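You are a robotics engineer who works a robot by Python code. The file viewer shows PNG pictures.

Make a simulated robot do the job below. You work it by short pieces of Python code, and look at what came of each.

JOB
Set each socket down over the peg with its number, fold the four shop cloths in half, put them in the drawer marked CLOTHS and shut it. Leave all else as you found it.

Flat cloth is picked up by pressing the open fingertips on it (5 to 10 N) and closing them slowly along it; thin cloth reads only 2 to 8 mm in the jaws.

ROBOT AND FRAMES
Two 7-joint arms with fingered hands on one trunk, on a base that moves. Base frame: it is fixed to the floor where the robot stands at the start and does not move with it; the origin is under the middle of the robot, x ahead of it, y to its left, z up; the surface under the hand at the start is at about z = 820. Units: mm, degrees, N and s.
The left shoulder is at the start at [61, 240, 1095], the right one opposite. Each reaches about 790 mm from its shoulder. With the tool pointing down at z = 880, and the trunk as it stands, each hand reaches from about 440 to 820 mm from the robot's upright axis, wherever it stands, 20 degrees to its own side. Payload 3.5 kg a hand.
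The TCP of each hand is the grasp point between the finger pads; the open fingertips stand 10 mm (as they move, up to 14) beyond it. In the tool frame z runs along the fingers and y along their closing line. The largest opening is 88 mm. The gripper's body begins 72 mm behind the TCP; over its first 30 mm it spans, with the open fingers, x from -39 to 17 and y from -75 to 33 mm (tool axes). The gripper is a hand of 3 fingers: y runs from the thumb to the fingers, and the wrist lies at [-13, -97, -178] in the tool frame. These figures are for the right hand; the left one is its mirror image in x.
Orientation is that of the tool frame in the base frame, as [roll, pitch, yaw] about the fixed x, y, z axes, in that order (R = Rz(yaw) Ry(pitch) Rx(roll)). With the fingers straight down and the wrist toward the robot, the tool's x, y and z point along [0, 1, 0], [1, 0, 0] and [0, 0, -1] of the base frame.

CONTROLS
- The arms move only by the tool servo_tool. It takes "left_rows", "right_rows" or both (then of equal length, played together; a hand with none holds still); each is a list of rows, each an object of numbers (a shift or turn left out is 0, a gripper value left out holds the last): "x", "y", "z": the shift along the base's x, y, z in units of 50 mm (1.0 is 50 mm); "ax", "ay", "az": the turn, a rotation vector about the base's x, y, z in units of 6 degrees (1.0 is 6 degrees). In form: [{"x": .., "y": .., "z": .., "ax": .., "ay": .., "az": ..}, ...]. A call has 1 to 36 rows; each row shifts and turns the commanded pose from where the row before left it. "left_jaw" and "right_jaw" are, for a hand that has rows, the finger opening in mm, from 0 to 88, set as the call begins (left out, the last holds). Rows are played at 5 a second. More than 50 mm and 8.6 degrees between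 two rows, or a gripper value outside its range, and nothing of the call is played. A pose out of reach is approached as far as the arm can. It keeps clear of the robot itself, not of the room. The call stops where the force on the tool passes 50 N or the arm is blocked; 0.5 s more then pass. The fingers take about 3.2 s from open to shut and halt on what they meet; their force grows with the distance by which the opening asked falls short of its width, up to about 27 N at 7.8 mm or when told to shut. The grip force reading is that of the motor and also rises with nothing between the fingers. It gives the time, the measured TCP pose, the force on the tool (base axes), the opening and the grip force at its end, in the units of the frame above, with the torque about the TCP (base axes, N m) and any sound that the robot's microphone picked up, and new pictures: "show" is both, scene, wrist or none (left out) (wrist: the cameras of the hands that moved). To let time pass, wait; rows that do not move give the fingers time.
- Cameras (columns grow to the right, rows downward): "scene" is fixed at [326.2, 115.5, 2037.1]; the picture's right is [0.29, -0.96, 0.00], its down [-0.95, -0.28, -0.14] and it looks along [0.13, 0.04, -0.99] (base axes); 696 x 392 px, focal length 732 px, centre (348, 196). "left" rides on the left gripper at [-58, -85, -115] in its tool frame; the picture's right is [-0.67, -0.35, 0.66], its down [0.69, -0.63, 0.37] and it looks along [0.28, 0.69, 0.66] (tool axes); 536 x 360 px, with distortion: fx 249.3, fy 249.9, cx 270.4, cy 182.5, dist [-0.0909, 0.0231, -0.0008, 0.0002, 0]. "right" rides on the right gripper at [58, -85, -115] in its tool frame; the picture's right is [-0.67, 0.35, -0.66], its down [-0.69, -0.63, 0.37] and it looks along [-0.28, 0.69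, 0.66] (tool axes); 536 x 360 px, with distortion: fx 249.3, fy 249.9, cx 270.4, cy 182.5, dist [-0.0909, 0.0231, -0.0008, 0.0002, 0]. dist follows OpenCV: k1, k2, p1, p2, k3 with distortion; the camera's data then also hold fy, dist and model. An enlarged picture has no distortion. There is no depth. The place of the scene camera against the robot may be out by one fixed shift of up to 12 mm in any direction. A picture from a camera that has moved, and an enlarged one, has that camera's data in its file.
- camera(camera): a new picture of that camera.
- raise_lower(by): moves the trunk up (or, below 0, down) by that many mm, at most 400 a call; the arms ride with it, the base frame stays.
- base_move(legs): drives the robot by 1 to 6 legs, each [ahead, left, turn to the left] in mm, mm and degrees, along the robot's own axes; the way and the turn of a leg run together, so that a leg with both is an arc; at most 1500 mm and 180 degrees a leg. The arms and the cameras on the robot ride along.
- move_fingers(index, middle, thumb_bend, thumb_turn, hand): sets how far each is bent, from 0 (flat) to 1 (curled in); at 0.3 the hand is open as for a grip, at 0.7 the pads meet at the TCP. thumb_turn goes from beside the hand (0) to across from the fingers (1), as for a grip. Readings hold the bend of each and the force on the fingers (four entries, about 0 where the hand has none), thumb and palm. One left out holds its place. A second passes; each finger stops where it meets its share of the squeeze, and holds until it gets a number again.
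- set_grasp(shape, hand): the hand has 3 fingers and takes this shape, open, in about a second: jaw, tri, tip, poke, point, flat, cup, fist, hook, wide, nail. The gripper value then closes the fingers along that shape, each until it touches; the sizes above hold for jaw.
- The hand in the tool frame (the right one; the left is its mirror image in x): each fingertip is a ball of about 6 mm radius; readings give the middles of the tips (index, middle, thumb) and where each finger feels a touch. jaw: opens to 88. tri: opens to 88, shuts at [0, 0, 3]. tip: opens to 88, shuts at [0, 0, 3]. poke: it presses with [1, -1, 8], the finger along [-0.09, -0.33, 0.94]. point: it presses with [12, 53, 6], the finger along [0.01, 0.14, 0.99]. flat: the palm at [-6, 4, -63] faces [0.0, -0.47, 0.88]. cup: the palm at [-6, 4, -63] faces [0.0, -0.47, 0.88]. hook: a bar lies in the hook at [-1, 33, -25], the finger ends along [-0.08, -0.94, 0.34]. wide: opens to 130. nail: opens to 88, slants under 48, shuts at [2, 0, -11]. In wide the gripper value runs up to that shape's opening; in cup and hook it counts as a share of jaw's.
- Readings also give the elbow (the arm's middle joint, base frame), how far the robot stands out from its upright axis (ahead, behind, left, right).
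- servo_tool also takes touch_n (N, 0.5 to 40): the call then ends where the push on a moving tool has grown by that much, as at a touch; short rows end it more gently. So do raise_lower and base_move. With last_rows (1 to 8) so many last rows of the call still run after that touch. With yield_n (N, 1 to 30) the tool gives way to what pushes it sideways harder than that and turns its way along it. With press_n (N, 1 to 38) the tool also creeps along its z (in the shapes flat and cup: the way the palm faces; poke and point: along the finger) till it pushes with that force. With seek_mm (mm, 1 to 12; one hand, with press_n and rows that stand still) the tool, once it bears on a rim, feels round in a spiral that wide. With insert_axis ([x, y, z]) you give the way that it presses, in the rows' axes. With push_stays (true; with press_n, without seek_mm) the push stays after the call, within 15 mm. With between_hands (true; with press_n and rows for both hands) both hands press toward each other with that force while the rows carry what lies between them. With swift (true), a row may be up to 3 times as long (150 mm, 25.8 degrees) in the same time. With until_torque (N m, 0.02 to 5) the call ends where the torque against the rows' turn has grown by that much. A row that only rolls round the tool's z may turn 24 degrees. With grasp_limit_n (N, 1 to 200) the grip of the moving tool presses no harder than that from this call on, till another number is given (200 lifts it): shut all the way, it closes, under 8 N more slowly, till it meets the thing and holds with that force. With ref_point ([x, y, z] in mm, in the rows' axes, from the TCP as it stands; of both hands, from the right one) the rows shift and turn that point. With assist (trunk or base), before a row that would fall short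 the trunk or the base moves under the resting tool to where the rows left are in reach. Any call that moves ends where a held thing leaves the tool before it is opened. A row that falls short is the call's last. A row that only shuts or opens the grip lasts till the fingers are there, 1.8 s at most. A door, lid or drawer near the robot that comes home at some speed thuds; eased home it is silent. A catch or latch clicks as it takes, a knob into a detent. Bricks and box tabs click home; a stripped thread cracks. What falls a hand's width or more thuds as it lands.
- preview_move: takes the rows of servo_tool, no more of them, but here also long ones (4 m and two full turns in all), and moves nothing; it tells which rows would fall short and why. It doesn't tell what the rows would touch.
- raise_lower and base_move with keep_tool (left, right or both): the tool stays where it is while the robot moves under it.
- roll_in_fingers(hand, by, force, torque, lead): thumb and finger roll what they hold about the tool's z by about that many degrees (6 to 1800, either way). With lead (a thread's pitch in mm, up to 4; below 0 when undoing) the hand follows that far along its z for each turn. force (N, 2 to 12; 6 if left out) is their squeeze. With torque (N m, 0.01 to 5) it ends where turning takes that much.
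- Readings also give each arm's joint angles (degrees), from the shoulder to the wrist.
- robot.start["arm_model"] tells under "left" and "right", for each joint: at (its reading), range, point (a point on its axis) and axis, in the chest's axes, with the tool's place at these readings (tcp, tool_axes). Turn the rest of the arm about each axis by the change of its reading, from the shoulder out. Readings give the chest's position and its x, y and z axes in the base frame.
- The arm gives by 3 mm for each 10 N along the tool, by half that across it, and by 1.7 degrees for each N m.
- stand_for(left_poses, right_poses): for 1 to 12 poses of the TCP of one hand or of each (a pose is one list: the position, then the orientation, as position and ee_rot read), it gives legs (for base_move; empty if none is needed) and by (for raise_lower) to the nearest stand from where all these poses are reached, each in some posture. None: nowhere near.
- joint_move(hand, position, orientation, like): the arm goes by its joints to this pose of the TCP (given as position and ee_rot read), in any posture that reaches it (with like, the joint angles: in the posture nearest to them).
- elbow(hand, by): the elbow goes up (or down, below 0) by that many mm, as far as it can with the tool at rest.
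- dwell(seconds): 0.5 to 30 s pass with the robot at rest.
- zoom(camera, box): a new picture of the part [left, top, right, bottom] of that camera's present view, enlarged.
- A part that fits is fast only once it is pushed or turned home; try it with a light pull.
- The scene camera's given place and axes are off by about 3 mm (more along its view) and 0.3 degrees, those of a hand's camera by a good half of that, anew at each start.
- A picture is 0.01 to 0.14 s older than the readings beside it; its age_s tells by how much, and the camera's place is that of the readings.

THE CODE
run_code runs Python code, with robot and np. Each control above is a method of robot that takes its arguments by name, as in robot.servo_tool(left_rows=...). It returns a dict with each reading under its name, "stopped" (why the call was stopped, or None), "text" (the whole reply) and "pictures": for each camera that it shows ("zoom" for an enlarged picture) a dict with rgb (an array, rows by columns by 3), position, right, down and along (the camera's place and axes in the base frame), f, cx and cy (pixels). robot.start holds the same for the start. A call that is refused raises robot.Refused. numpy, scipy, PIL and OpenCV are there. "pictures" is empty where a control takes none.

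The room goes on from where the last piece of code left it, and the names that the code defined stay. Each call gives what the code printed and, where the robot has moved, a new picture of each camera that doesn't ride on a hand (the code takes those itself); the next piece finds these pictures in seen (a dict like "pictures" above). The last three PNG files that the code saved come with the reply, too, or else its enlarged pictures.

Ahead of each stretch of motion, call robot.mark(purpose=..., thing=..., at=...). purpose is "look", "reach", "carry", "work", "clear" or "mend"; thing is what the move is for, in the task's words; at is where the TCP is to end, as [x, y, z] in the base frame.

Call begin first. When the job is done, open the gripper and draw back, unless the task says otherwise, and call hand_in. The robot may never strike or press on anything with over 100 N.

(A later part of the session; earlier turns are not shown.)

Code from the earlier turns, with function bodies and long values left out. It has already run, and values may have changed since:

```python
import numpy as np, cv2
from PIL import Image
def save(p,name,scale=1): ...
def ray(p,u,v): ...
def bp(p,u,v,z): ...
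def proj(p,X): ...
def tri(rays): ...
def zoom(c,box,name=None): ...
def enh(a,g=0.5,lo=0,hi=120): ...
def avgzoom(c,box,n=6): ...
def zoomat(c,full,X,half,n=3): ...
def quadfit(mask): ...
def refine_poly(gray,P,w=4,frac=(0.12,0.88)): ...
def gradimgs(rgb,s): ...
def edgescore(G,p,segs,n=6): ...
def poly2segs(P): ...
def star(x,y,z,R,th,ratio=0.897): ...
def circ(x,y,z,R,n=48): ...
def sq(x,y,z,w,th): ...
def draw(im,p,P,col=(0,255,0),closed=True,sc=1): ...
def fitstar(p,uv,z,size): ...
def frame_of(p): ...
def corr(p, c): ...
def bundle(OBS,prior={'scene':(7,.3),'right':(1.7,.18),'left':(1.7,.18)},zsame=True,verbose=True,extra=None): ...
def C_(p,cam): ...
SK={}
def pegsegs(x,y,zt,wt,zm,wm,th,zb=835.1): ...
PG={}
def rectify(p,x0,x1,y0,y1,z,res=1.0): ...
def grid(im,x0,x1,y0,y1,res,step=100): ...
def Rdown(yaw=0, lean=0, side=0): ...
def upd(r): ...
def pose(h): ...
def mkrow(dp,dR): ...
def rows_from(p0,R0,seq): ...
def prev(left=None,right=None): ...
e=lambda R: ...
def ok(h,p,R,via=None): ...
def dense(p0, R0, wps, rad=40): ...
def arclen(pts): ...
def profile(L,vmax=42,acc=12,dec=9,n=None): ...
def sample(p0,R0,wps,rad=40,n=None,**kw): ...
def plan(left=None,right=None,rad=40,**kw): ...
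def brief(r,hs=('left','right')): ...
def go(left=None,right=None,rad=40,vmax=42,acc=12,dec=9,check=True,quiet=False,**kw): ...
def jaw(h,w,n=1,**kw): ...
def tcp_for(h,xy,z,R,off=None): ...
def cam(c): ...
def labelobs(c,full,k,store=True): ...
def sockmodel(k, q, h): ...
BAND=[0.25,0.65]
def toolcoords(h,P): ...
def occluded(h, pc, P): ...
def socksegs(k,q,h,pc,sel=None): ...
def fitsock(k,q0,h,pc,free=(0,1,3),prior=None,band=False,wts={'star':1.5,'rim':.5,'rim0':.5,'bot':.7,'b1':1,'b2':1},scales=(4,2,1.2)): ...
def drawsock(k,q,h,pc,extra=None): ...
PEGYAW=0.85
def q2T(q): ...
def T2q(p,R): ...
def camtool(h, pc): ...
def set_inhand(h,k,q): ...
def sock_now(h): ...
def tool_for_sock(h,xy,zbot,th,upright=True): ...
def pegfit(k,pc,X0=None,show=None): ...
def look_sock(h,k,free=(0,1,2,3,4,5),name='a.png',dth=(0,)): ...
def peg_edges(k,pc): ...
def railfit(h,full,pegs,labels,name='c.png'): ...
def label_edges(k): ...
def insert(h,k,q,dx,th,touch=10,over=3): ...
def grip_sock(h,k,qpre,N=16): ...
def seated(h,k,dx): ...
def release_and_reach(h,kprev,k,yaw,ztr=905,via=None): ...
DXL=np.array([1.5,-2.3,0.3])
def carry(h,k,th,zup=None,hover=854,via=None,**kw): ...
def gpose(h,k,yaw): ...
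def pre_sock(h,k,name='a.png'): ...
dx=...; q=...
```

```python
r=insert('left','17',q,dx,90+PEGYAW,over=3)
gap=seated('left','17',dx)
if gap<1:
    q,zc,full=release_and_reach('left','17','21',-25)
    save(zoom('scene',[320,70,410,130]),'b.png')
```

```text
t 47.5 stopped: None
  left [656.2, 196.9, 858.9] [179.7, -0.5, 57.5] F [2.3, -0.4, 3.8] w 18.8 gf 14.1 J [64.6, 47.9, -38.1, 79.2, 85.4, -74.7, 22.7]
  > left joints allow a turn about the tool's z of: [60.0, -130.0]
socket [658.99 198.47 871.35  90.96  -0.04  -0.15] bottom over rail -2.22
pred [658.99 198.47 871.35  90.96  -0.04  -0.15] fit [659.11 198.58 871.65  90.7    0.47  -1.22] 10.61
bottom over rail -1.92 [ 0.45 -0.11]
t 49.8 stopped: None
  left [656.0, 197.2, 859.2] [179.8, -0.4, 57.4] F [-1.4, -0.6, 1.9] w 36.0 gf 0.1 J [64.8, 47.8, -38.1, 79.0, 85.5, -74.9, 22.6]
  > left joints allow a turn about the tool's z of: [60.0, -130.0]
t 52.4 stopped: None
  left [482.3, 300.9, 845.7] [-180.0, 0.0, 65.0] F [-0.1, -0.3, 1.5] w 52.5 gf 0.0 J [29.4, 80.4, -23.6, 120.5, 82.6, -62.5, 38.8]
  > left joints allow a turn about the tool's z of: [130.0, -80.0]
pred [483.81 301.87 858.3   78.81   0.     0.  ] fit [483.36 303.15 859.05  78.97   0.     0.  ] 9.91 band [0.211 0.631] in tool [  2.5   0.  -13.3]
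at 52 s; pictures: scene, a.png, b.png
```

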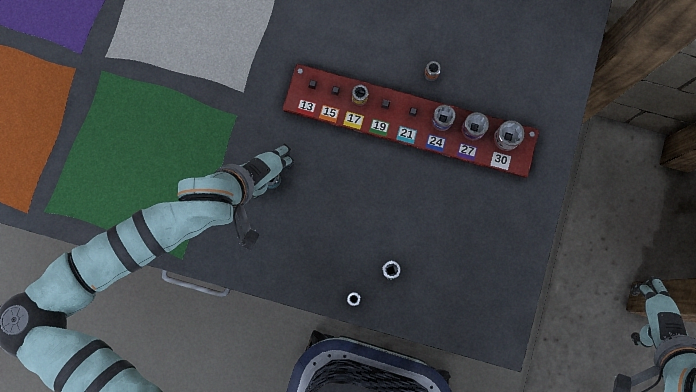

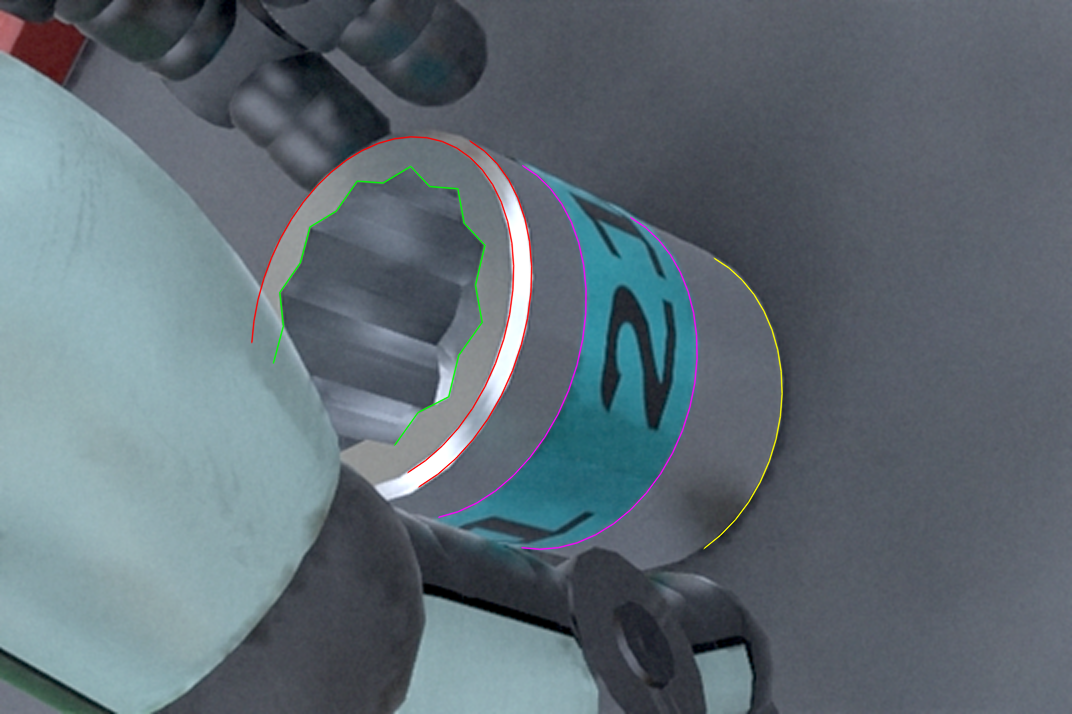

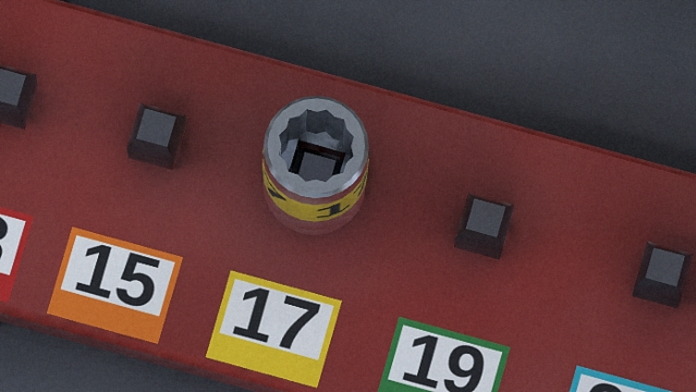

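```python
q=grip_sock('left','21',q,N=15)
if abs(q[3]-SK['21']['th'])<9:
    r=carry('left','21',90+PEGYAW,zup=882)
    q,zc,full=look_sock('left','21')
    dx=railfit('left',full,[],['19','21','24']); print(dx, 'error',q[:2]-PG['21'][:2]-dx[:2])
```

```text
t 54.4 stopped: None
  left [482.3, 301.1, 845.6] [-180.0, 0.0, 65.0] F [0.2, -0.8, 1.0] w 23.8 gf 15.4 J [29.4, 80.4, -23.6, 120.5, 82.5, -62.5, 38.8]
  > left joints allow a turn about the tool's z of: [130.0, -80.0]
[8.8, 5.4, 0.1, 0.1, 13.5, 0.0]
pred [483.36 303.15 859.05  78.97   0.     0.  ] fit [483.8  302.72 859.03  79.1   -0.38   0.11] 9.93
t 57.4 stopped: None
  left [659.4, 102.0, 878.9] [-179.7, -0.5, 76.9] F [-1.5, -1.3, 0.8] w 23.4 gf 14.4 J [74.8, 38.0, -47.6, 81.0, 71.5, -86.3, 63.7]
  > left joints allow a turn about the tool's z of: [80.0, -90.0]
pred [660.57 103.77 892.35  91.01   0.16   0.21] fit [660.72 103.57 892.08  92.41  -0.79   0.85] 10.43
[ 1.72882302 -1.71778019 -0.10508913] error [ 0.42904196 -2.12246808]
at 57 s; pictures: scene, g.png, a.png, c.png
```

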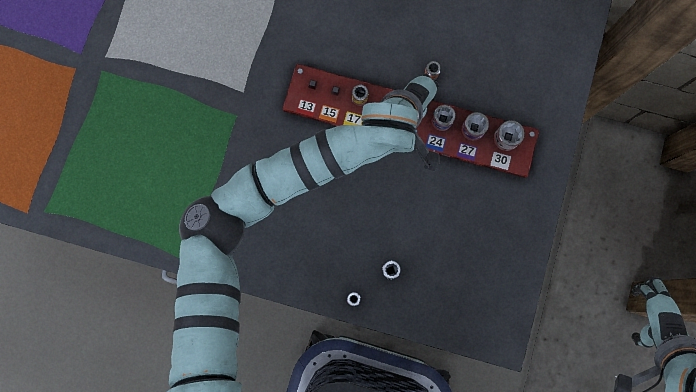

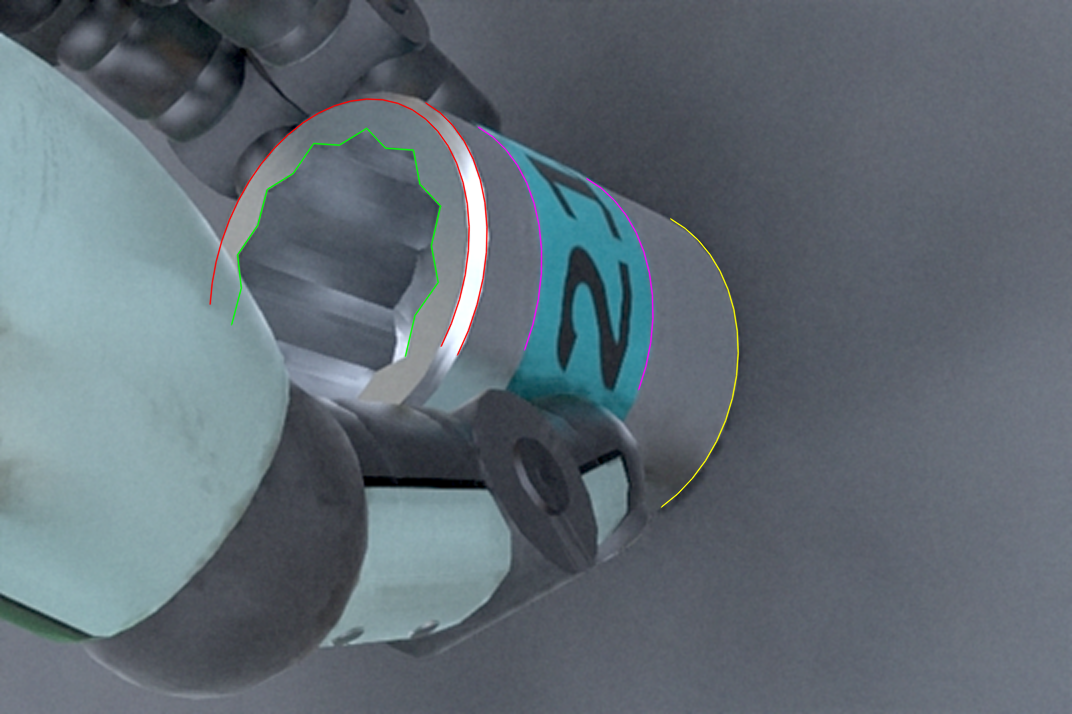

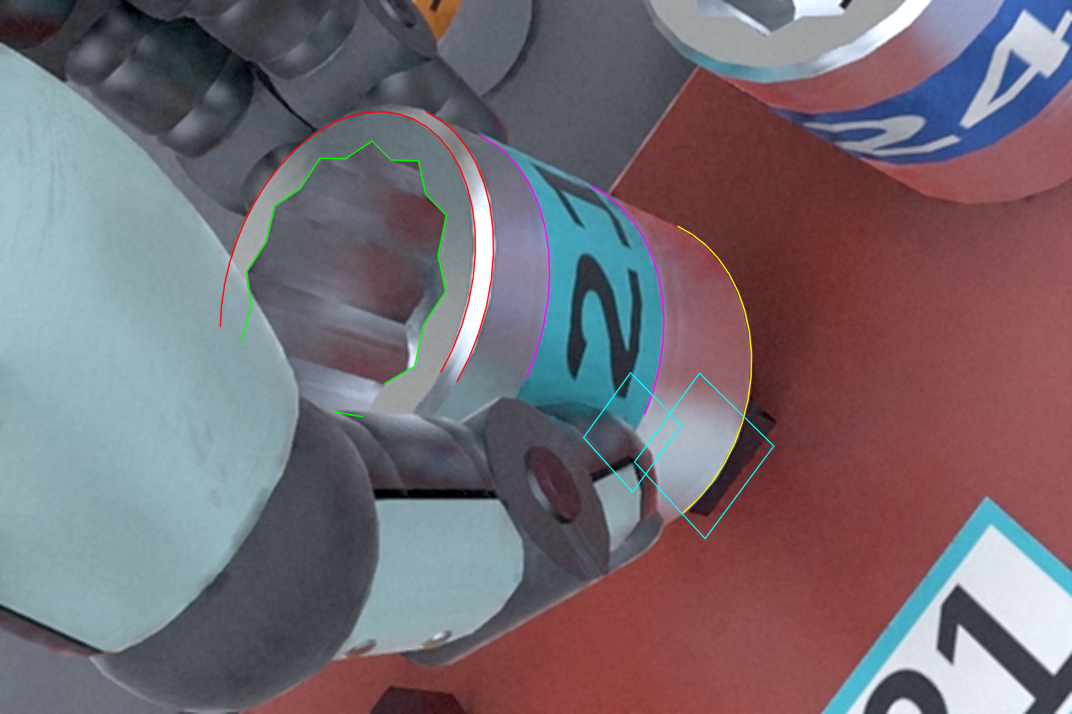

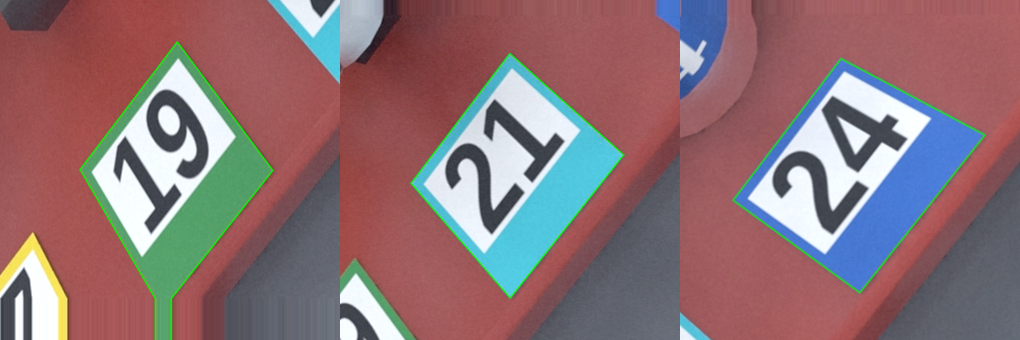

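```python
r=insert('left','21',q,dx,90+PEGYAW,over=3)
gap=seated('left','21',dx)
for y in(-80,-70,-60):
    pg,Rg=gpose('left','19',y); p0,Rc=pose('left')
    print(y,robot.preview_move(**plan(left=[(np.array([p0[0],p0[1],910]),Rc),(np.array([pg[0],pg[1],905]),Rg),(pg,Rg)],rad=25))['text'][:200])
if gap<1:
    q,zc,full=release_and_reach('left','21','19',-75)
    save(zoom('scene',[370,80,460,140]),'b.png')
```

```text
t 58.9 stopped: None
  left [659.3, 104.5, 859.6] [179.6, -1.5, 75.4] F [0.4, -0.6, 6.0] w 22.8 gf 14.4 J [72.7, 37.7, -48.2, 80.7, 68.4, -82.9, 60.9]
  > left joints allow a turn about the tool's z of: [80.0, -90.0]
socket [660.45 105.85 872.82  90.9    0.02  -0.06] bottom over rail -0.17
pred [660.45 105.85 872.82  90.9    0.02  -0.06] fit [660.33 106.31 873.1   90.75  -0.38  -0.09] 10.37
bottom over rail 0.11 [0.04 0.62]
-80 every row is in reach
left fingertips at the last pose, as now bent (base frame): [[390.0, 50.0, 841.0], [404.0, 53.0, 841.0], [388.0, 86.0, 842.0]]
-70 every row is in reach
left fingertips at the last pose, as now bent (base frame): [[393.0, 49.0, 841.0], [406.0, 54.0, 841.0], [385.0, 85.0, 842.0]]
-60 every row is in reach
left fingertips at the last pose, as now bent (base frame): [[396.0, 50.0, 841.0], [409.0, 57.0, 841.0], [382.0, 83.0, 842.0]]
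t 61.1 stopped: None
  left [659.6, 104.5, 860.3] [179.8, -1.4, 75.5] F [0.1, -1.1, 0.9] w 40.9 gf 0.0 J [72.9, 37.7, -48.2, 80.7, 68.7, -83.2, 61.0]
  > left joints allow a turn about the tool's z of: [80.0, -100.0]
t 64.4 stopped: None
  left [390.9, 67.4, 842.7] [179.6, -0.1, 15.0] F [-0.2, -0.9, 2.7] w 50.8 gf 0.1 J [52.0, 52.4, -44.5, 129.4, 90.3, -79.5, 23.5]
  > left joints allow a turn about the tool's z of: [260.0, -70.0]
pred [394.17  66.42 858.3   31.92   0.     0.  ] fit [393.63  65.7  857.16  32.12   0.     0.  ] 10.51 band [0.199 0.62 ] in tool [  2.2   2.5 -14.4]
at 64 s; pictures: scene, a.png, b.png
```

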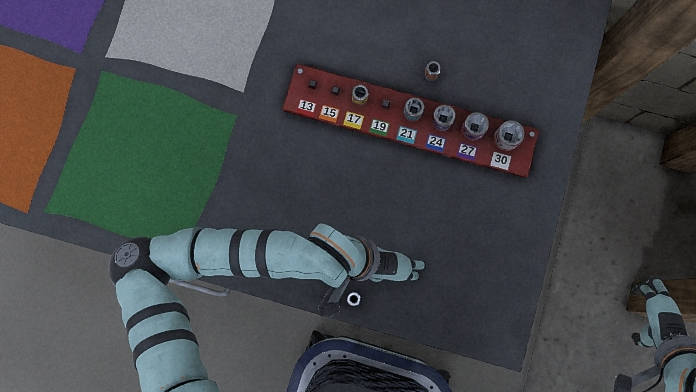

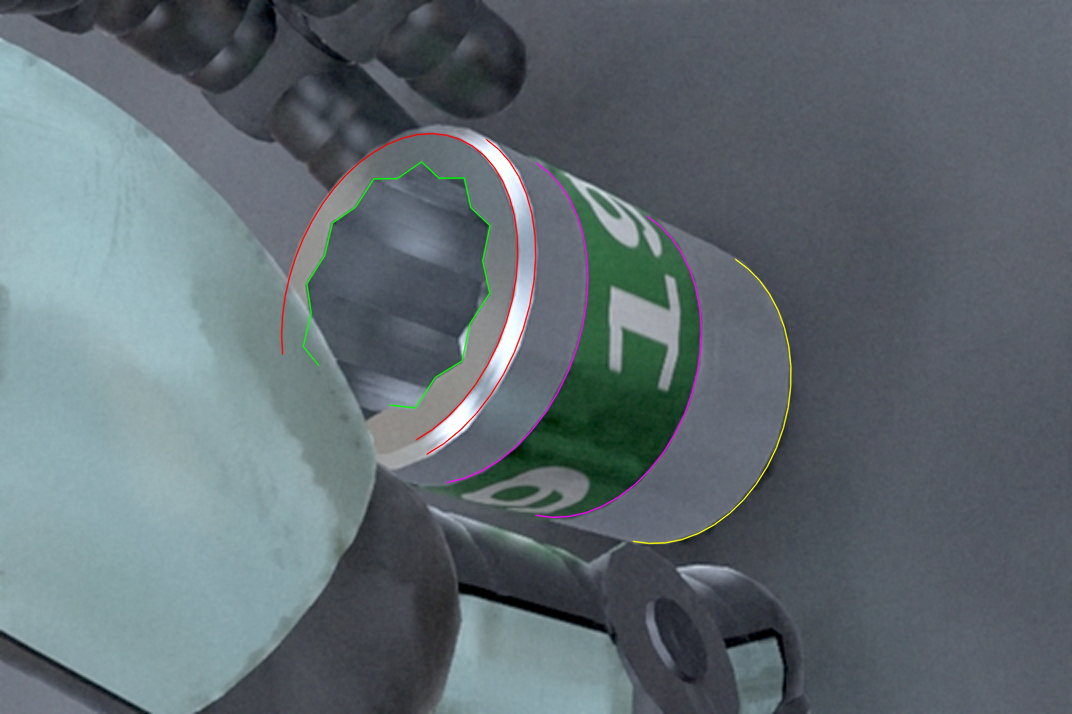

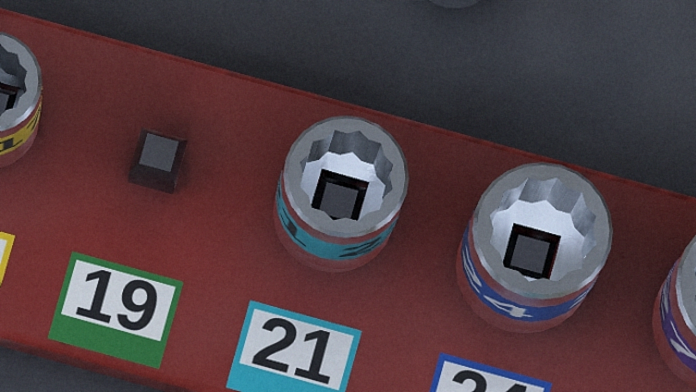

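```python
q=grip_sock('left','19',q,N=15)
if abs(q[3]-SK['19']['th'])<9:
    r=carry('left','19',90+PEGYAW,zup=884)
    q,zc,full=look_sock('left','19')
    dx=railfit('left',full,[],['17','19','21']); print(dx, 'error',q[:2]-PG['19'][:2]-dx[:2])
```

```text
t 66.5 stopped: None
  left [391.2, 67.3, 843.1] [179.5, -0.1, 15.0] F [0.3, -1.1, 3.0] w 20.8 gf 14.5 J [52.0, 52.4, -44.4, 129.4, 90.3, -79.5, 23.5]
  > left joints allow a turn about the tool's z of: [260.0, -70.0]
[9.0, 3.7, 0.0, 0.0, 12.7, 0.0]
pred [393.63  65.7  857.16  32.12   0.     0.  ] fit [393.38  66.13 857.2   31.31  -0.43  -0.06] 10.21
t 69.7 stopped: None
  left [657.7, 152.0, 877.8] [-179.7, 0.0, 74.4] F [0.1, -0.6, 0.4] w 20.8 gf 15.1 J [71.5, 45.1, -45.7, 83.5, 75.5, -81.9, 55.3]
  > left joints allow a turn about the tool's z of: [80.0, -110.0]
pred [660.02 153.25 891.87  90.72  -0.05   0.4 ] fit [660.17 153.65 891.72  90.28  -0.79   1.  ] 10.58
[ 1.7452721  -1.56784621 -0.19144784] error [0.6649933  0.07030525]
at 70 s; pictures: scene, g.png, a.png, c.png
```

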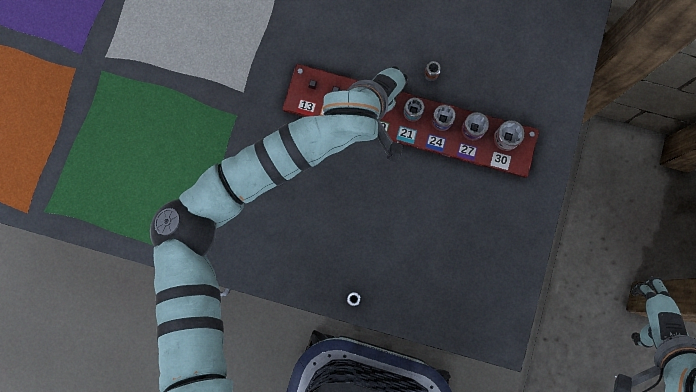

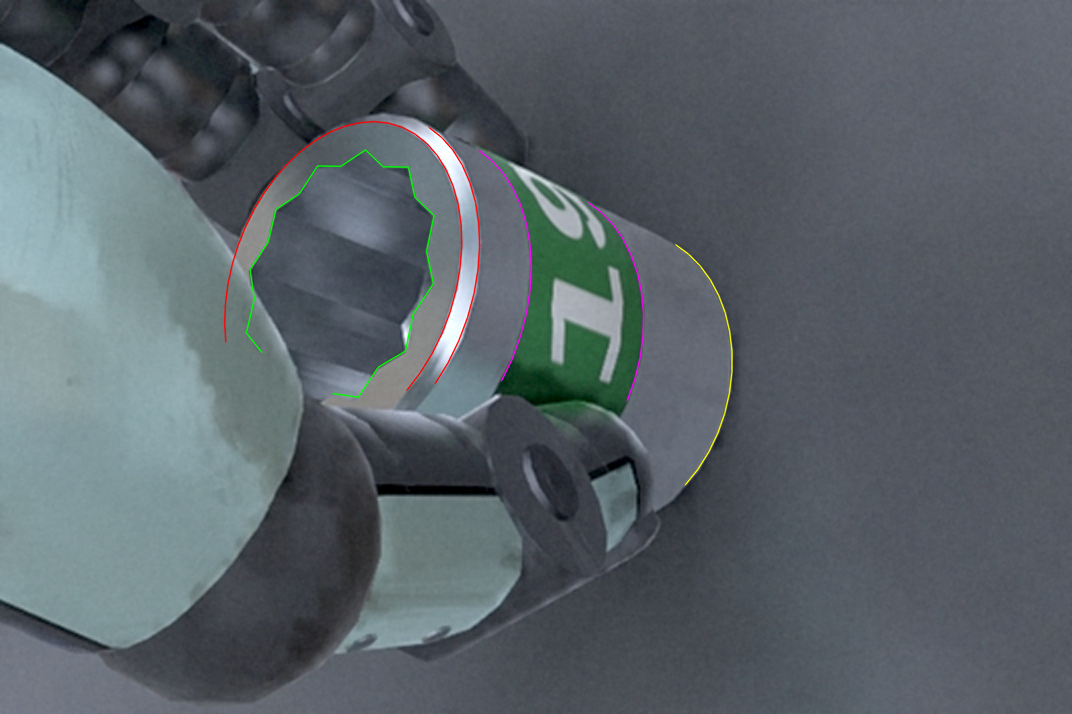

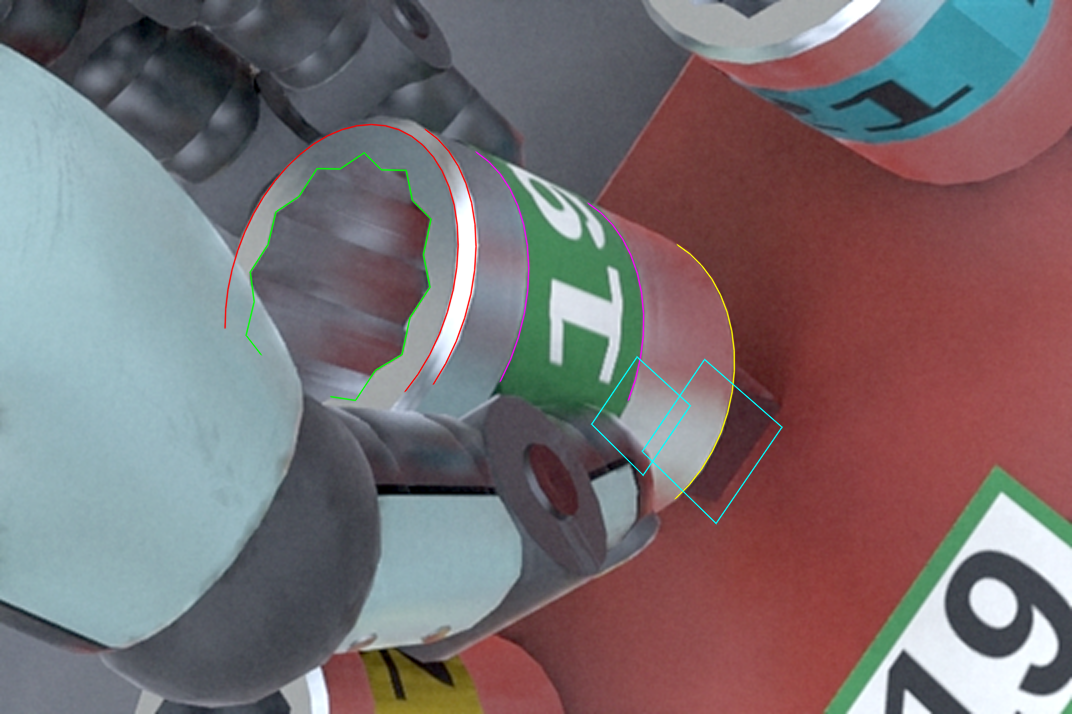

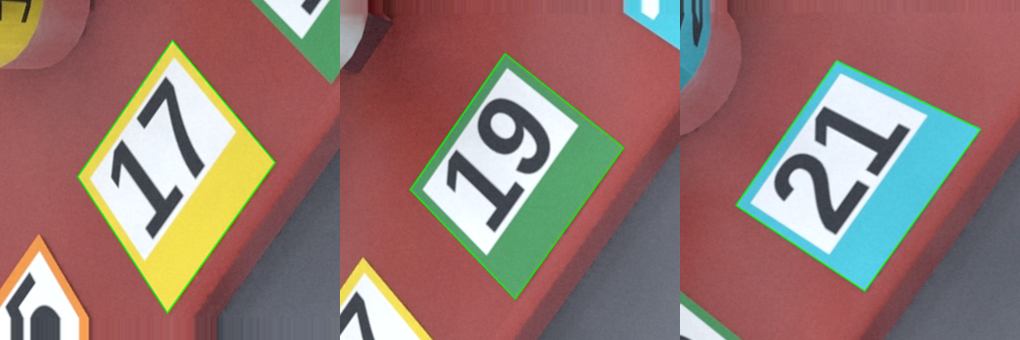

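```python
r=insert('left','19',q,dx,90+PEGYAW,over=2.5)
gap=seated('left','19',dx)
for y in(-100,-90,-80,-70,-60):
    pg,Rg=gpose('left','13',y); p0,Rc=pose('left')
    for d in (28.3,118.3):
        pp=np.array([657,282,860.]); Rp=Rdown(y+d)
        seq=[(np.array([p0[0],p0[1],910]),Rc),(np.array([pg[0],pg[1],905]),Rg),(pg,Rg),(pg+[0,0,50],Rg),(pp+[0,0,40],Rp),(pp,Rp)]
        print(y,y+d,prev(left=seq).split('\n')[0][:200])
```

```text
t 71.2 stopped: None
  left [657.8, 152.3, 857.5] [179.5, -1.2, 74.9] F [3.1, 0.3, 3.5] w 20.5 gf 15.2 J [69.5, 44.3, -46.6, 83.7, 71.1, -79.6, 55.8]
  > left joints allow a turn about the tool's z of: [80.0, -110.0]
socket [659.99 153.74 871.49  90.77   0.15  -0.09] bottom over rail -1.41
pred [659.99 153.74 871.49  90.77   0.15  -0.09] fit [660.19 153.88 871.47  90.68  -0.14  -0.41] 10.48
bottom over rail -1.44 [0.69 0.3 ]
-100 -71.7 every row is in reach
-100 18.299999999999997 every row is in reach
-90 -61.7 every row is in reach
-90 28.299999999999997 every row is in reach
-80 -51.7 every row is in reach
-80 38.3 every row is in reach
-70 -41.7 left hand would fall short: row 2, 3, 4 (row 2: joint 4 at its end (1 is at the shoulder); short by 21.0 mm and 3.0 degrees; another posture of the arm reaches the last pose; with assist the robot loo
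-70 48.3 left hand would fall short: row 2, 3, 4 (row 2: joint 4 at its end (1 is at the shoulder); short by 21.0 mm and 3.0 degrees; another posture of the arm reaches the last pose; with assist the robot loo
-60 -31.7 left hand would fall short: row 2, 3, 4 (row 2: joint 4 at its end (1 is at the shoulder); short by 40.0 mm and 5.0 degrees; another posture of the arm reaches the last pose; with assist the robot loo
-60 58.3 left hand would fall short: row 2, 3, 4, 5 (row 2: joint 4 at its end (1 is at the shoulder); short by 40.0 mm and 5.0 degrees; another posture of the arm reaches the last pose; with assist the robot
at 71 s; pictures: scene, a.png
```

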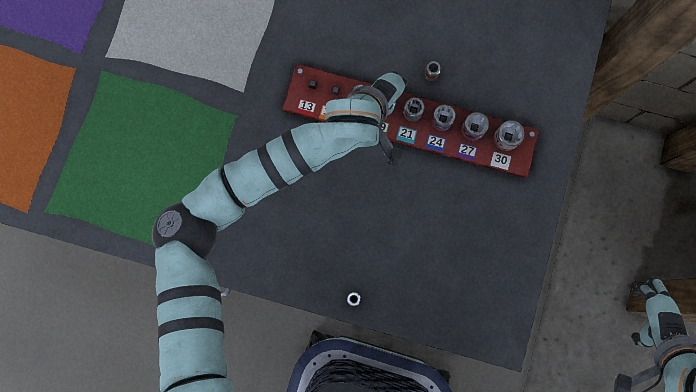

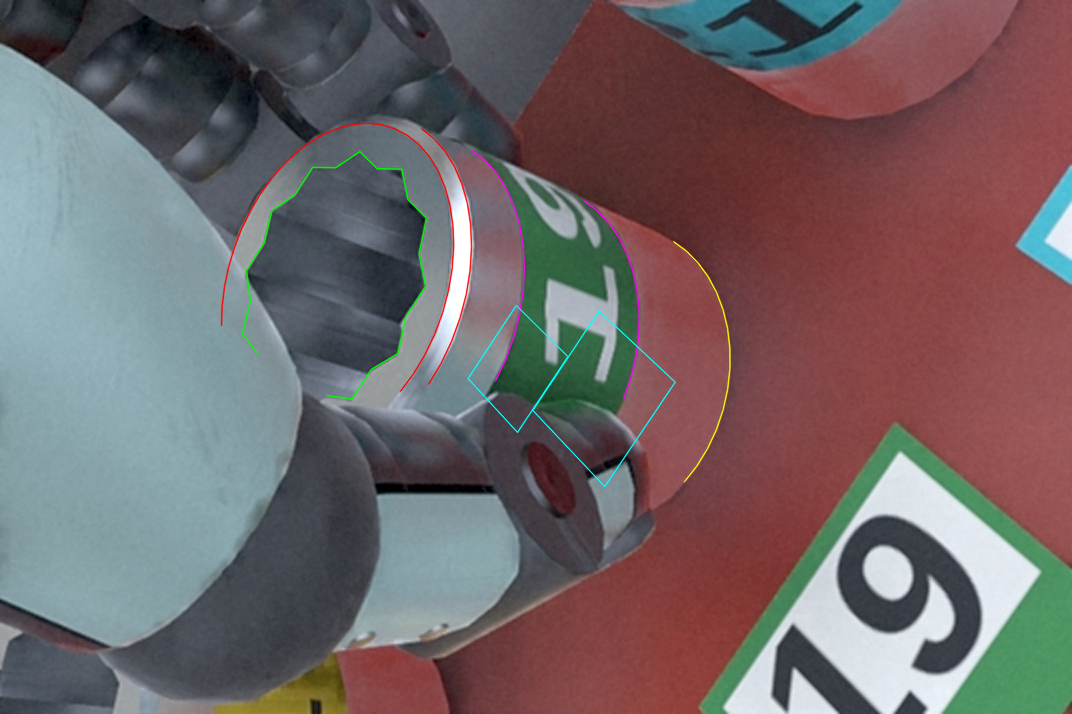

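```python
def gpose(h,k,yaw):
    s=SK[k]; Rg=Rdown(yaw); return tcp_for(h,(s['x']+DXL[0]*.7,s['y']+DXL[1]*.7),s['top']-10,Rg),Rg
q,zc,full=release_and_reach('left','19','13',-87)
save(zoom('scene',[345,75,435,135]),'b.png')
```

```text
t 72.4 stopped: None
  left [657.0, 151.7, 856.3] [179.6, -1.1, 74.9] F [1.4, 0.1, 2.3] w 37.6 gf 0.2 J [69.4, 44.2, -46.6, 83.7, 71.0, -79.6, 55.9]
  > left joints allow a turn about the tool's z of: [80.0, -110.0]
t 75.9 stopped: None
  left [329.7, 111.8, 848.5] [179.6, 0.0, 2.8] F [0.1, -1.0, 1.6] w 43.2 gf 0.1 J [43.4, 62.6, -38.3, 139.4, 100.9, -77.7, 8.9]
  > left joints allow a turn about the tool's z of: [230.0, -10.0]
pred [331.48 111.51 858.3   62.49   0.     0.  ] fit [330.47 110.52 856.91  62.22   0.     0.  ] 10.89 band [0.201 0.621] in tool [ 0.7  1.4 -8.4]
at 76 s; pictures: scene, a.png, b.png
```

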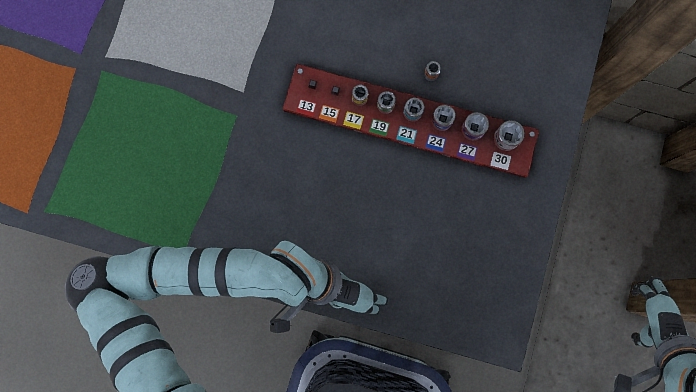

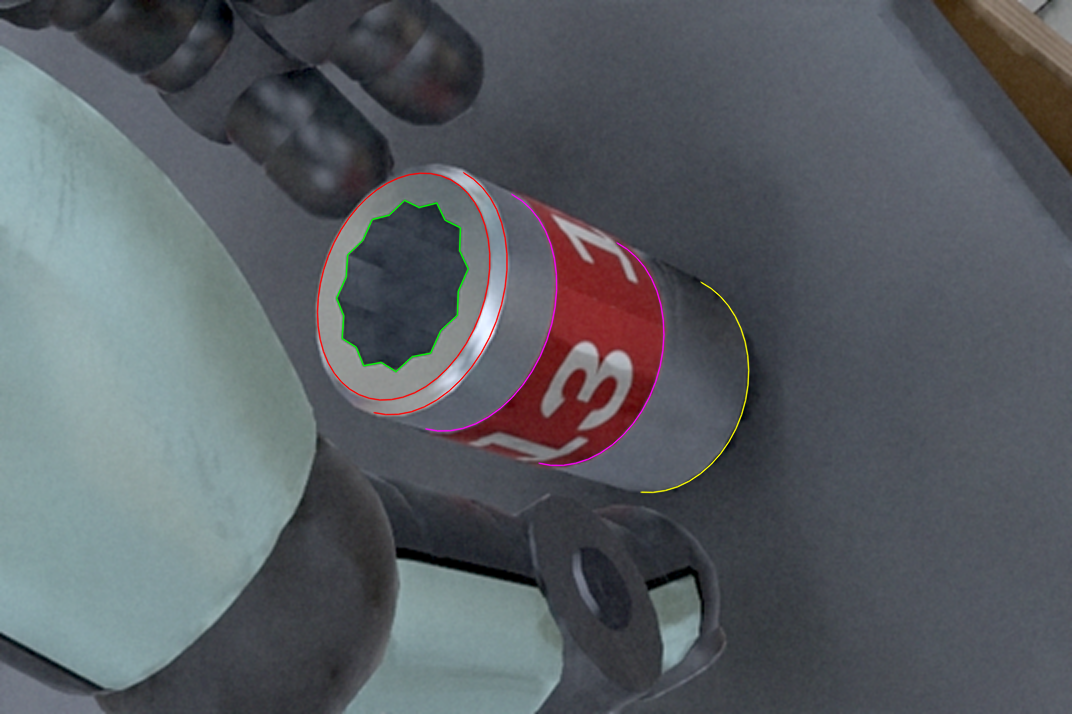

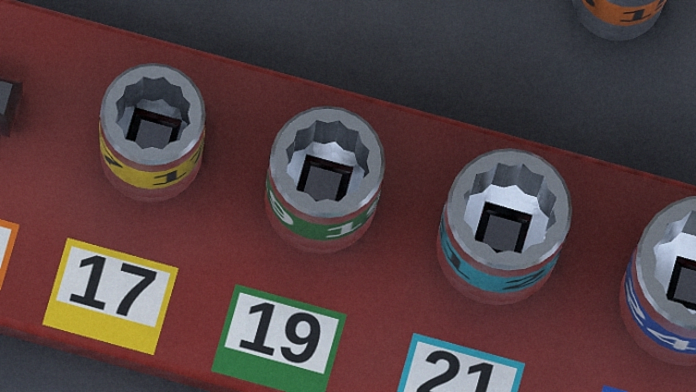

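```python
q=grip_sock('left','13',q,N=13)
if abs(q[3]-SK['13']['th'])<9:
    r=carry('left','13',90+PEGYAW,zup=868)
    q,zc,full=look_sock('left','13')
    dx=railfit('left',full,['15'],['13','15','17']); print(dx, 'error',q[:2]-PG['13'][:2]-dx[:2])
```

```text
t 78.0 stopped: None
  left [329.6, 111.8, 848.7] [179.6, 0.0, 2.8] F [0.0, -1.0, 1.7] w 13.5 gf 10.3 J [43.4, 62.6, -38.3, 139.4, 101.0, -77.7, 9.0]
  > left joints allow a turn about the tool's z of: [230.0, -10.0]
[6.7, 2.1, 0.0, 0.1, 8.8, 0.0]
pred [330.47 110.52 856.91  62.22  -0.    -0.  ] fit [329.85 110.4  857.6   61.86   0.39  -0.94] 10.55
t 81.2 stopped: None
  left [656.9, 282.6, 882.7] [179.3, 1.3, 32.0] F [-0.2, -1.0, 1.1] w 12.9 gf 13.2 J [69.0, 51.4, -32.9, 57.7, 118.1, -88.8, -21.4]
  > left joints allow a turn about the tool's z of: [20.0, -150.0]
pred [657.95 281.65 891.6   91.06  -0.14   0.31] fit [657.73 281.67 891.49  89.96   0.35  -0.59] 11.24
[ 1.22948248 -1.88701398  0.45889811] error [ 0.60833046 -0.06195428]
at 81 s; pictures: scene, g.png, a.png, c.png
```

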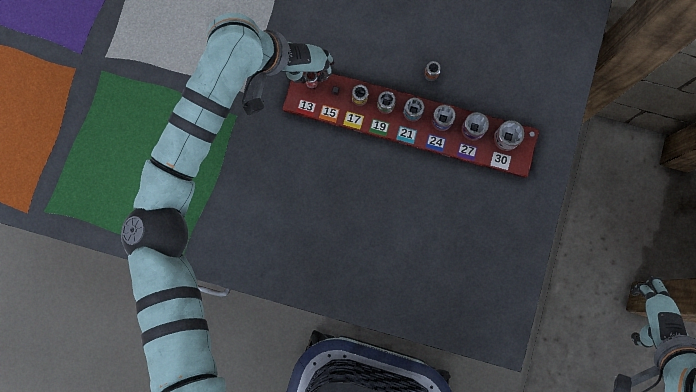

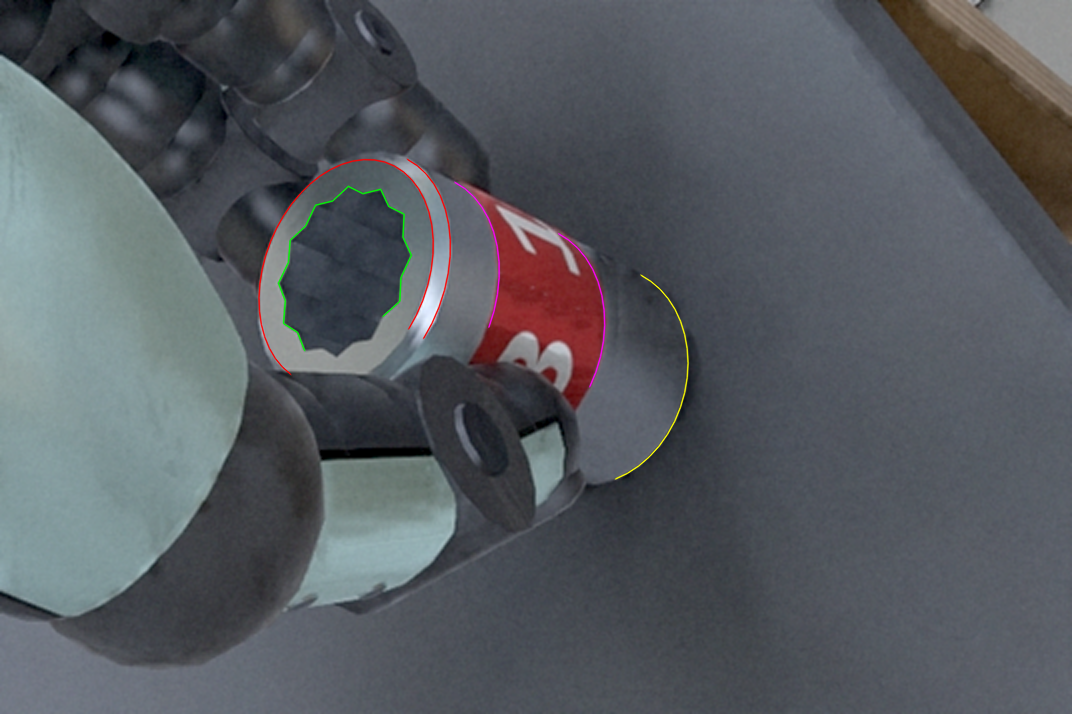

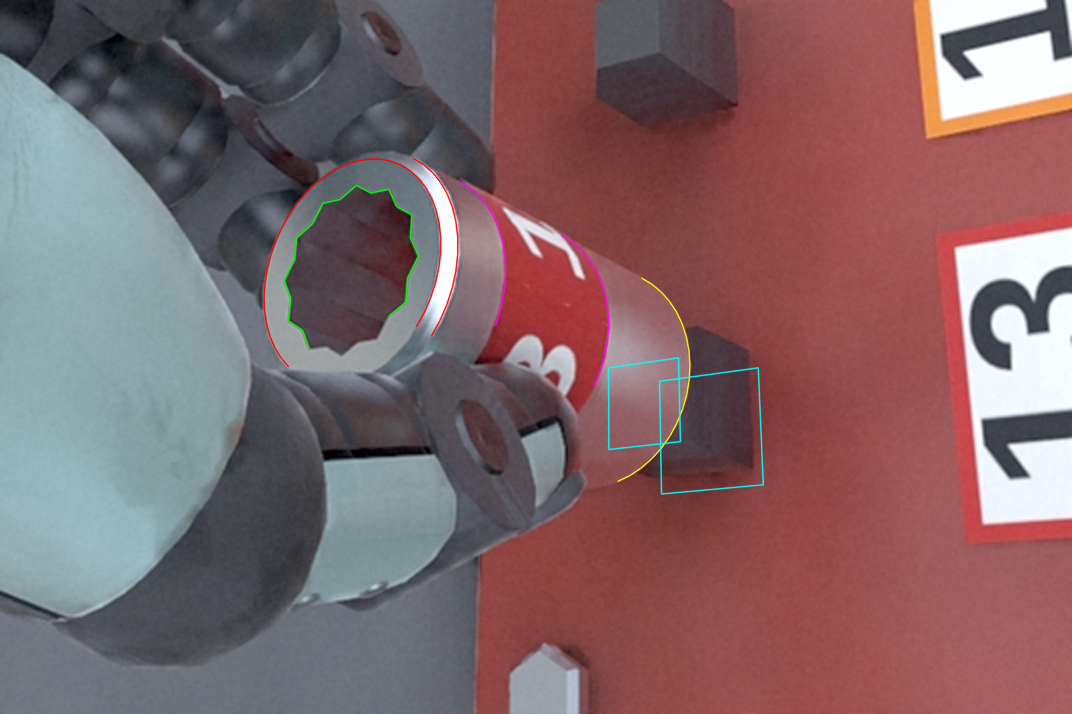

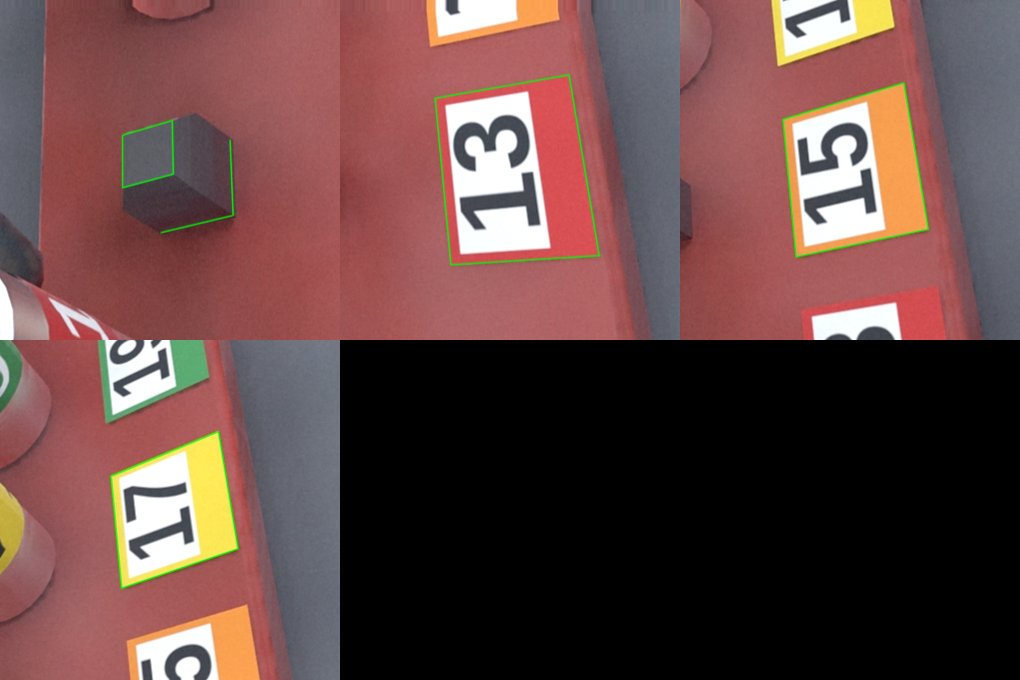

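```python
r=insert('left','13',q,dx,90+PEGYAW,over=2.5)
gap=seated('left','13',dx)
if gap<1:
    q,zc,full=release_and_reach('left','13','15',-20,ztr=908)
    save(zoom('scene',[280,55,370,115]),'b.png')
```

```text
t 82.9 stopped: None
  left [656.7, 282.5, 862.9] [179.5, 1.7, 33.0] F [1.3, -2.7, 2.8] w 12.9 gf 12.6 J [67.4, 50.4, -32.9, 57.0, 116.5, -86.7, -22.4]
  > left joints allow a turn about the tool's z of: [20.0, -160.0]
socket [657.62 281.59 871.68  90.95   0.31  -0.14] bottom over rail -1.87
pred [657.62 281.59 871.68  90.95   0.31  -0.14] fit [657.42 281.88 871.86  90.64  -0.27  -1.05] 11.27
bottom over rail -1.7 [0.29 0.15]
t 84.3 stopped: None
  left [656.5, 282.8, 862.4] [179.5, 1.7, 33.0] F [0.1, -1.8, 2.2] w 30.4 gf 0.0 J [67.3, 50.4, -32.9, 57.0, 116.5, -86.7, -22.4]
  > left joints allow a turn about the tool's z of: [20.0, -160.0]
t 87.5 stopped: None
  left [736.7, 91.9, 848.2] [-179.9, -0.1, 69.7] F [1.4, -1.5, 0.5] w 46.2 gf 0.1 J [83.8, 25.9, -51.0, 44.3, 76.1, -65.2, 30.5]
  > left joints allow a turn about the tool's z of: [20.0, -50.0]
pred [738.16  93.17 858.3   50.9    0.     0.  ] fit [739.42  94.2  857.7   50.82   0.     0.  ] 10.87 band [0.198 0.62 ] in tool [ 3.1  1.7 -9.5]
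at 88 s; pictures: scene, a.png, b.png
```

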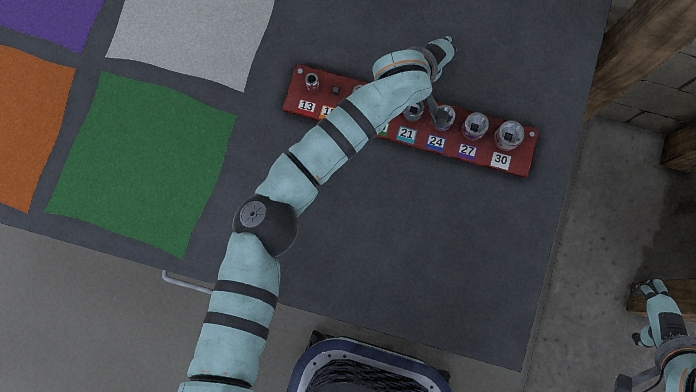

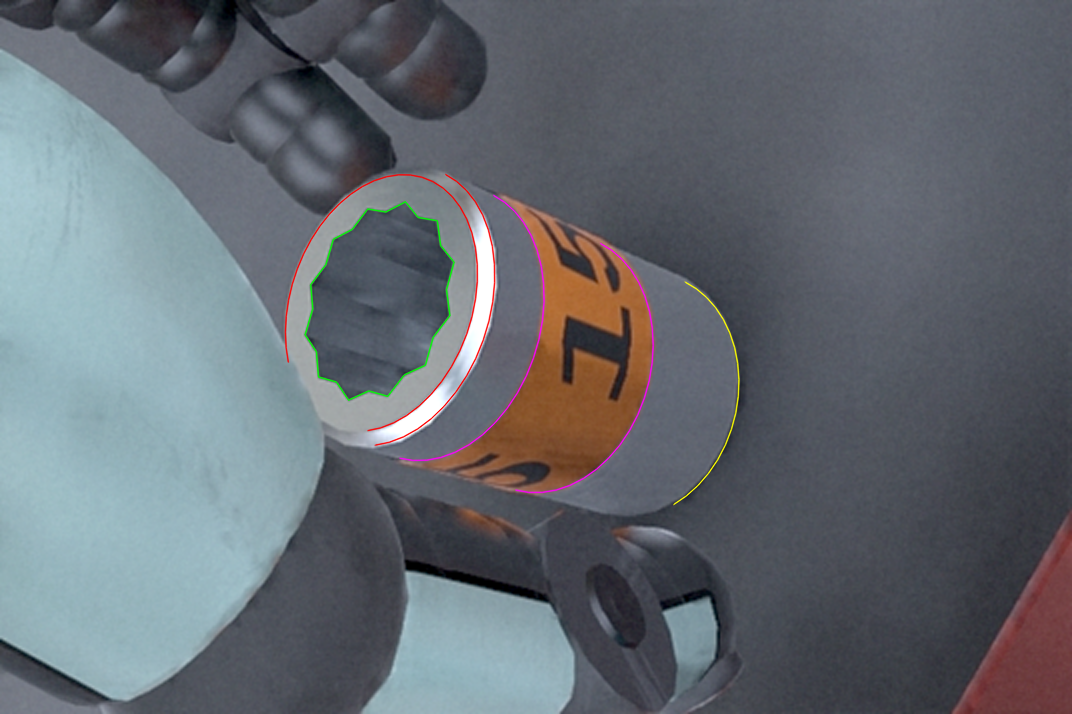

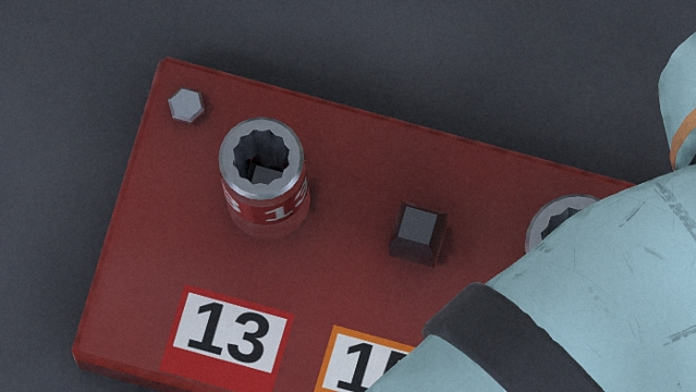

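```python
q=grip_sock('left','15',q,N=14)
if abs(q[3]-SK['15']['th'])<9:
    r=carry('left','15',90+PEGYAW,zup=886)
    q,zc,full=look_sock('left','15')
    dx=railfit('left',full,[],['15','17','19']); print(dx, 'error',q[:2]-PG['15'][:2]-dx[:2])
```

```text
t 89.6 stopped: None
  left [736.8, 92.3, 847.7] [-179.8, -0.1, 69.7] F [1.6, -1.8, 0.3] w 16.2 gf 9.8 J [83.7, 25.9, -51.0, 44.3, 76.1, -65.2, 30.5]
  > left joints allow a turn about the tool's z of: [20.0, -50.0]
[5.6, 4.0, 0.0, 0.0, 9.9, 0.1]
pred [739.42  94.2  857.7   50.82  -0.    -0.  ] fit [739.47  95.46 857.78  55.78  -0.31   0.46] 10.73
t 92.9 stopped: None
  left [658.2, 236.7, 882.2] [179.6, -0.3, 104.7] F [-0.1, -0.5, 0.9] w 14.2 gf 13.8 J [74.2, 54.2, -53.6, 87.2, 72.9, -91.5, 89.9]
  > left joints allow a turn about the tool's z of: [100.0, -70.0]
pred [658.48 240.76 892.3   90.78  -0.17  -0.33] fit [658.21 241.5  891.83  90.82  -1.13  -0.66] 10.47
[ 1.51795872 -0.73699542 -0.1826719 ] error [ 0.16072069 -1.04456027]
at 93 s; pictures: scene, g.png, a.png, c.png
```

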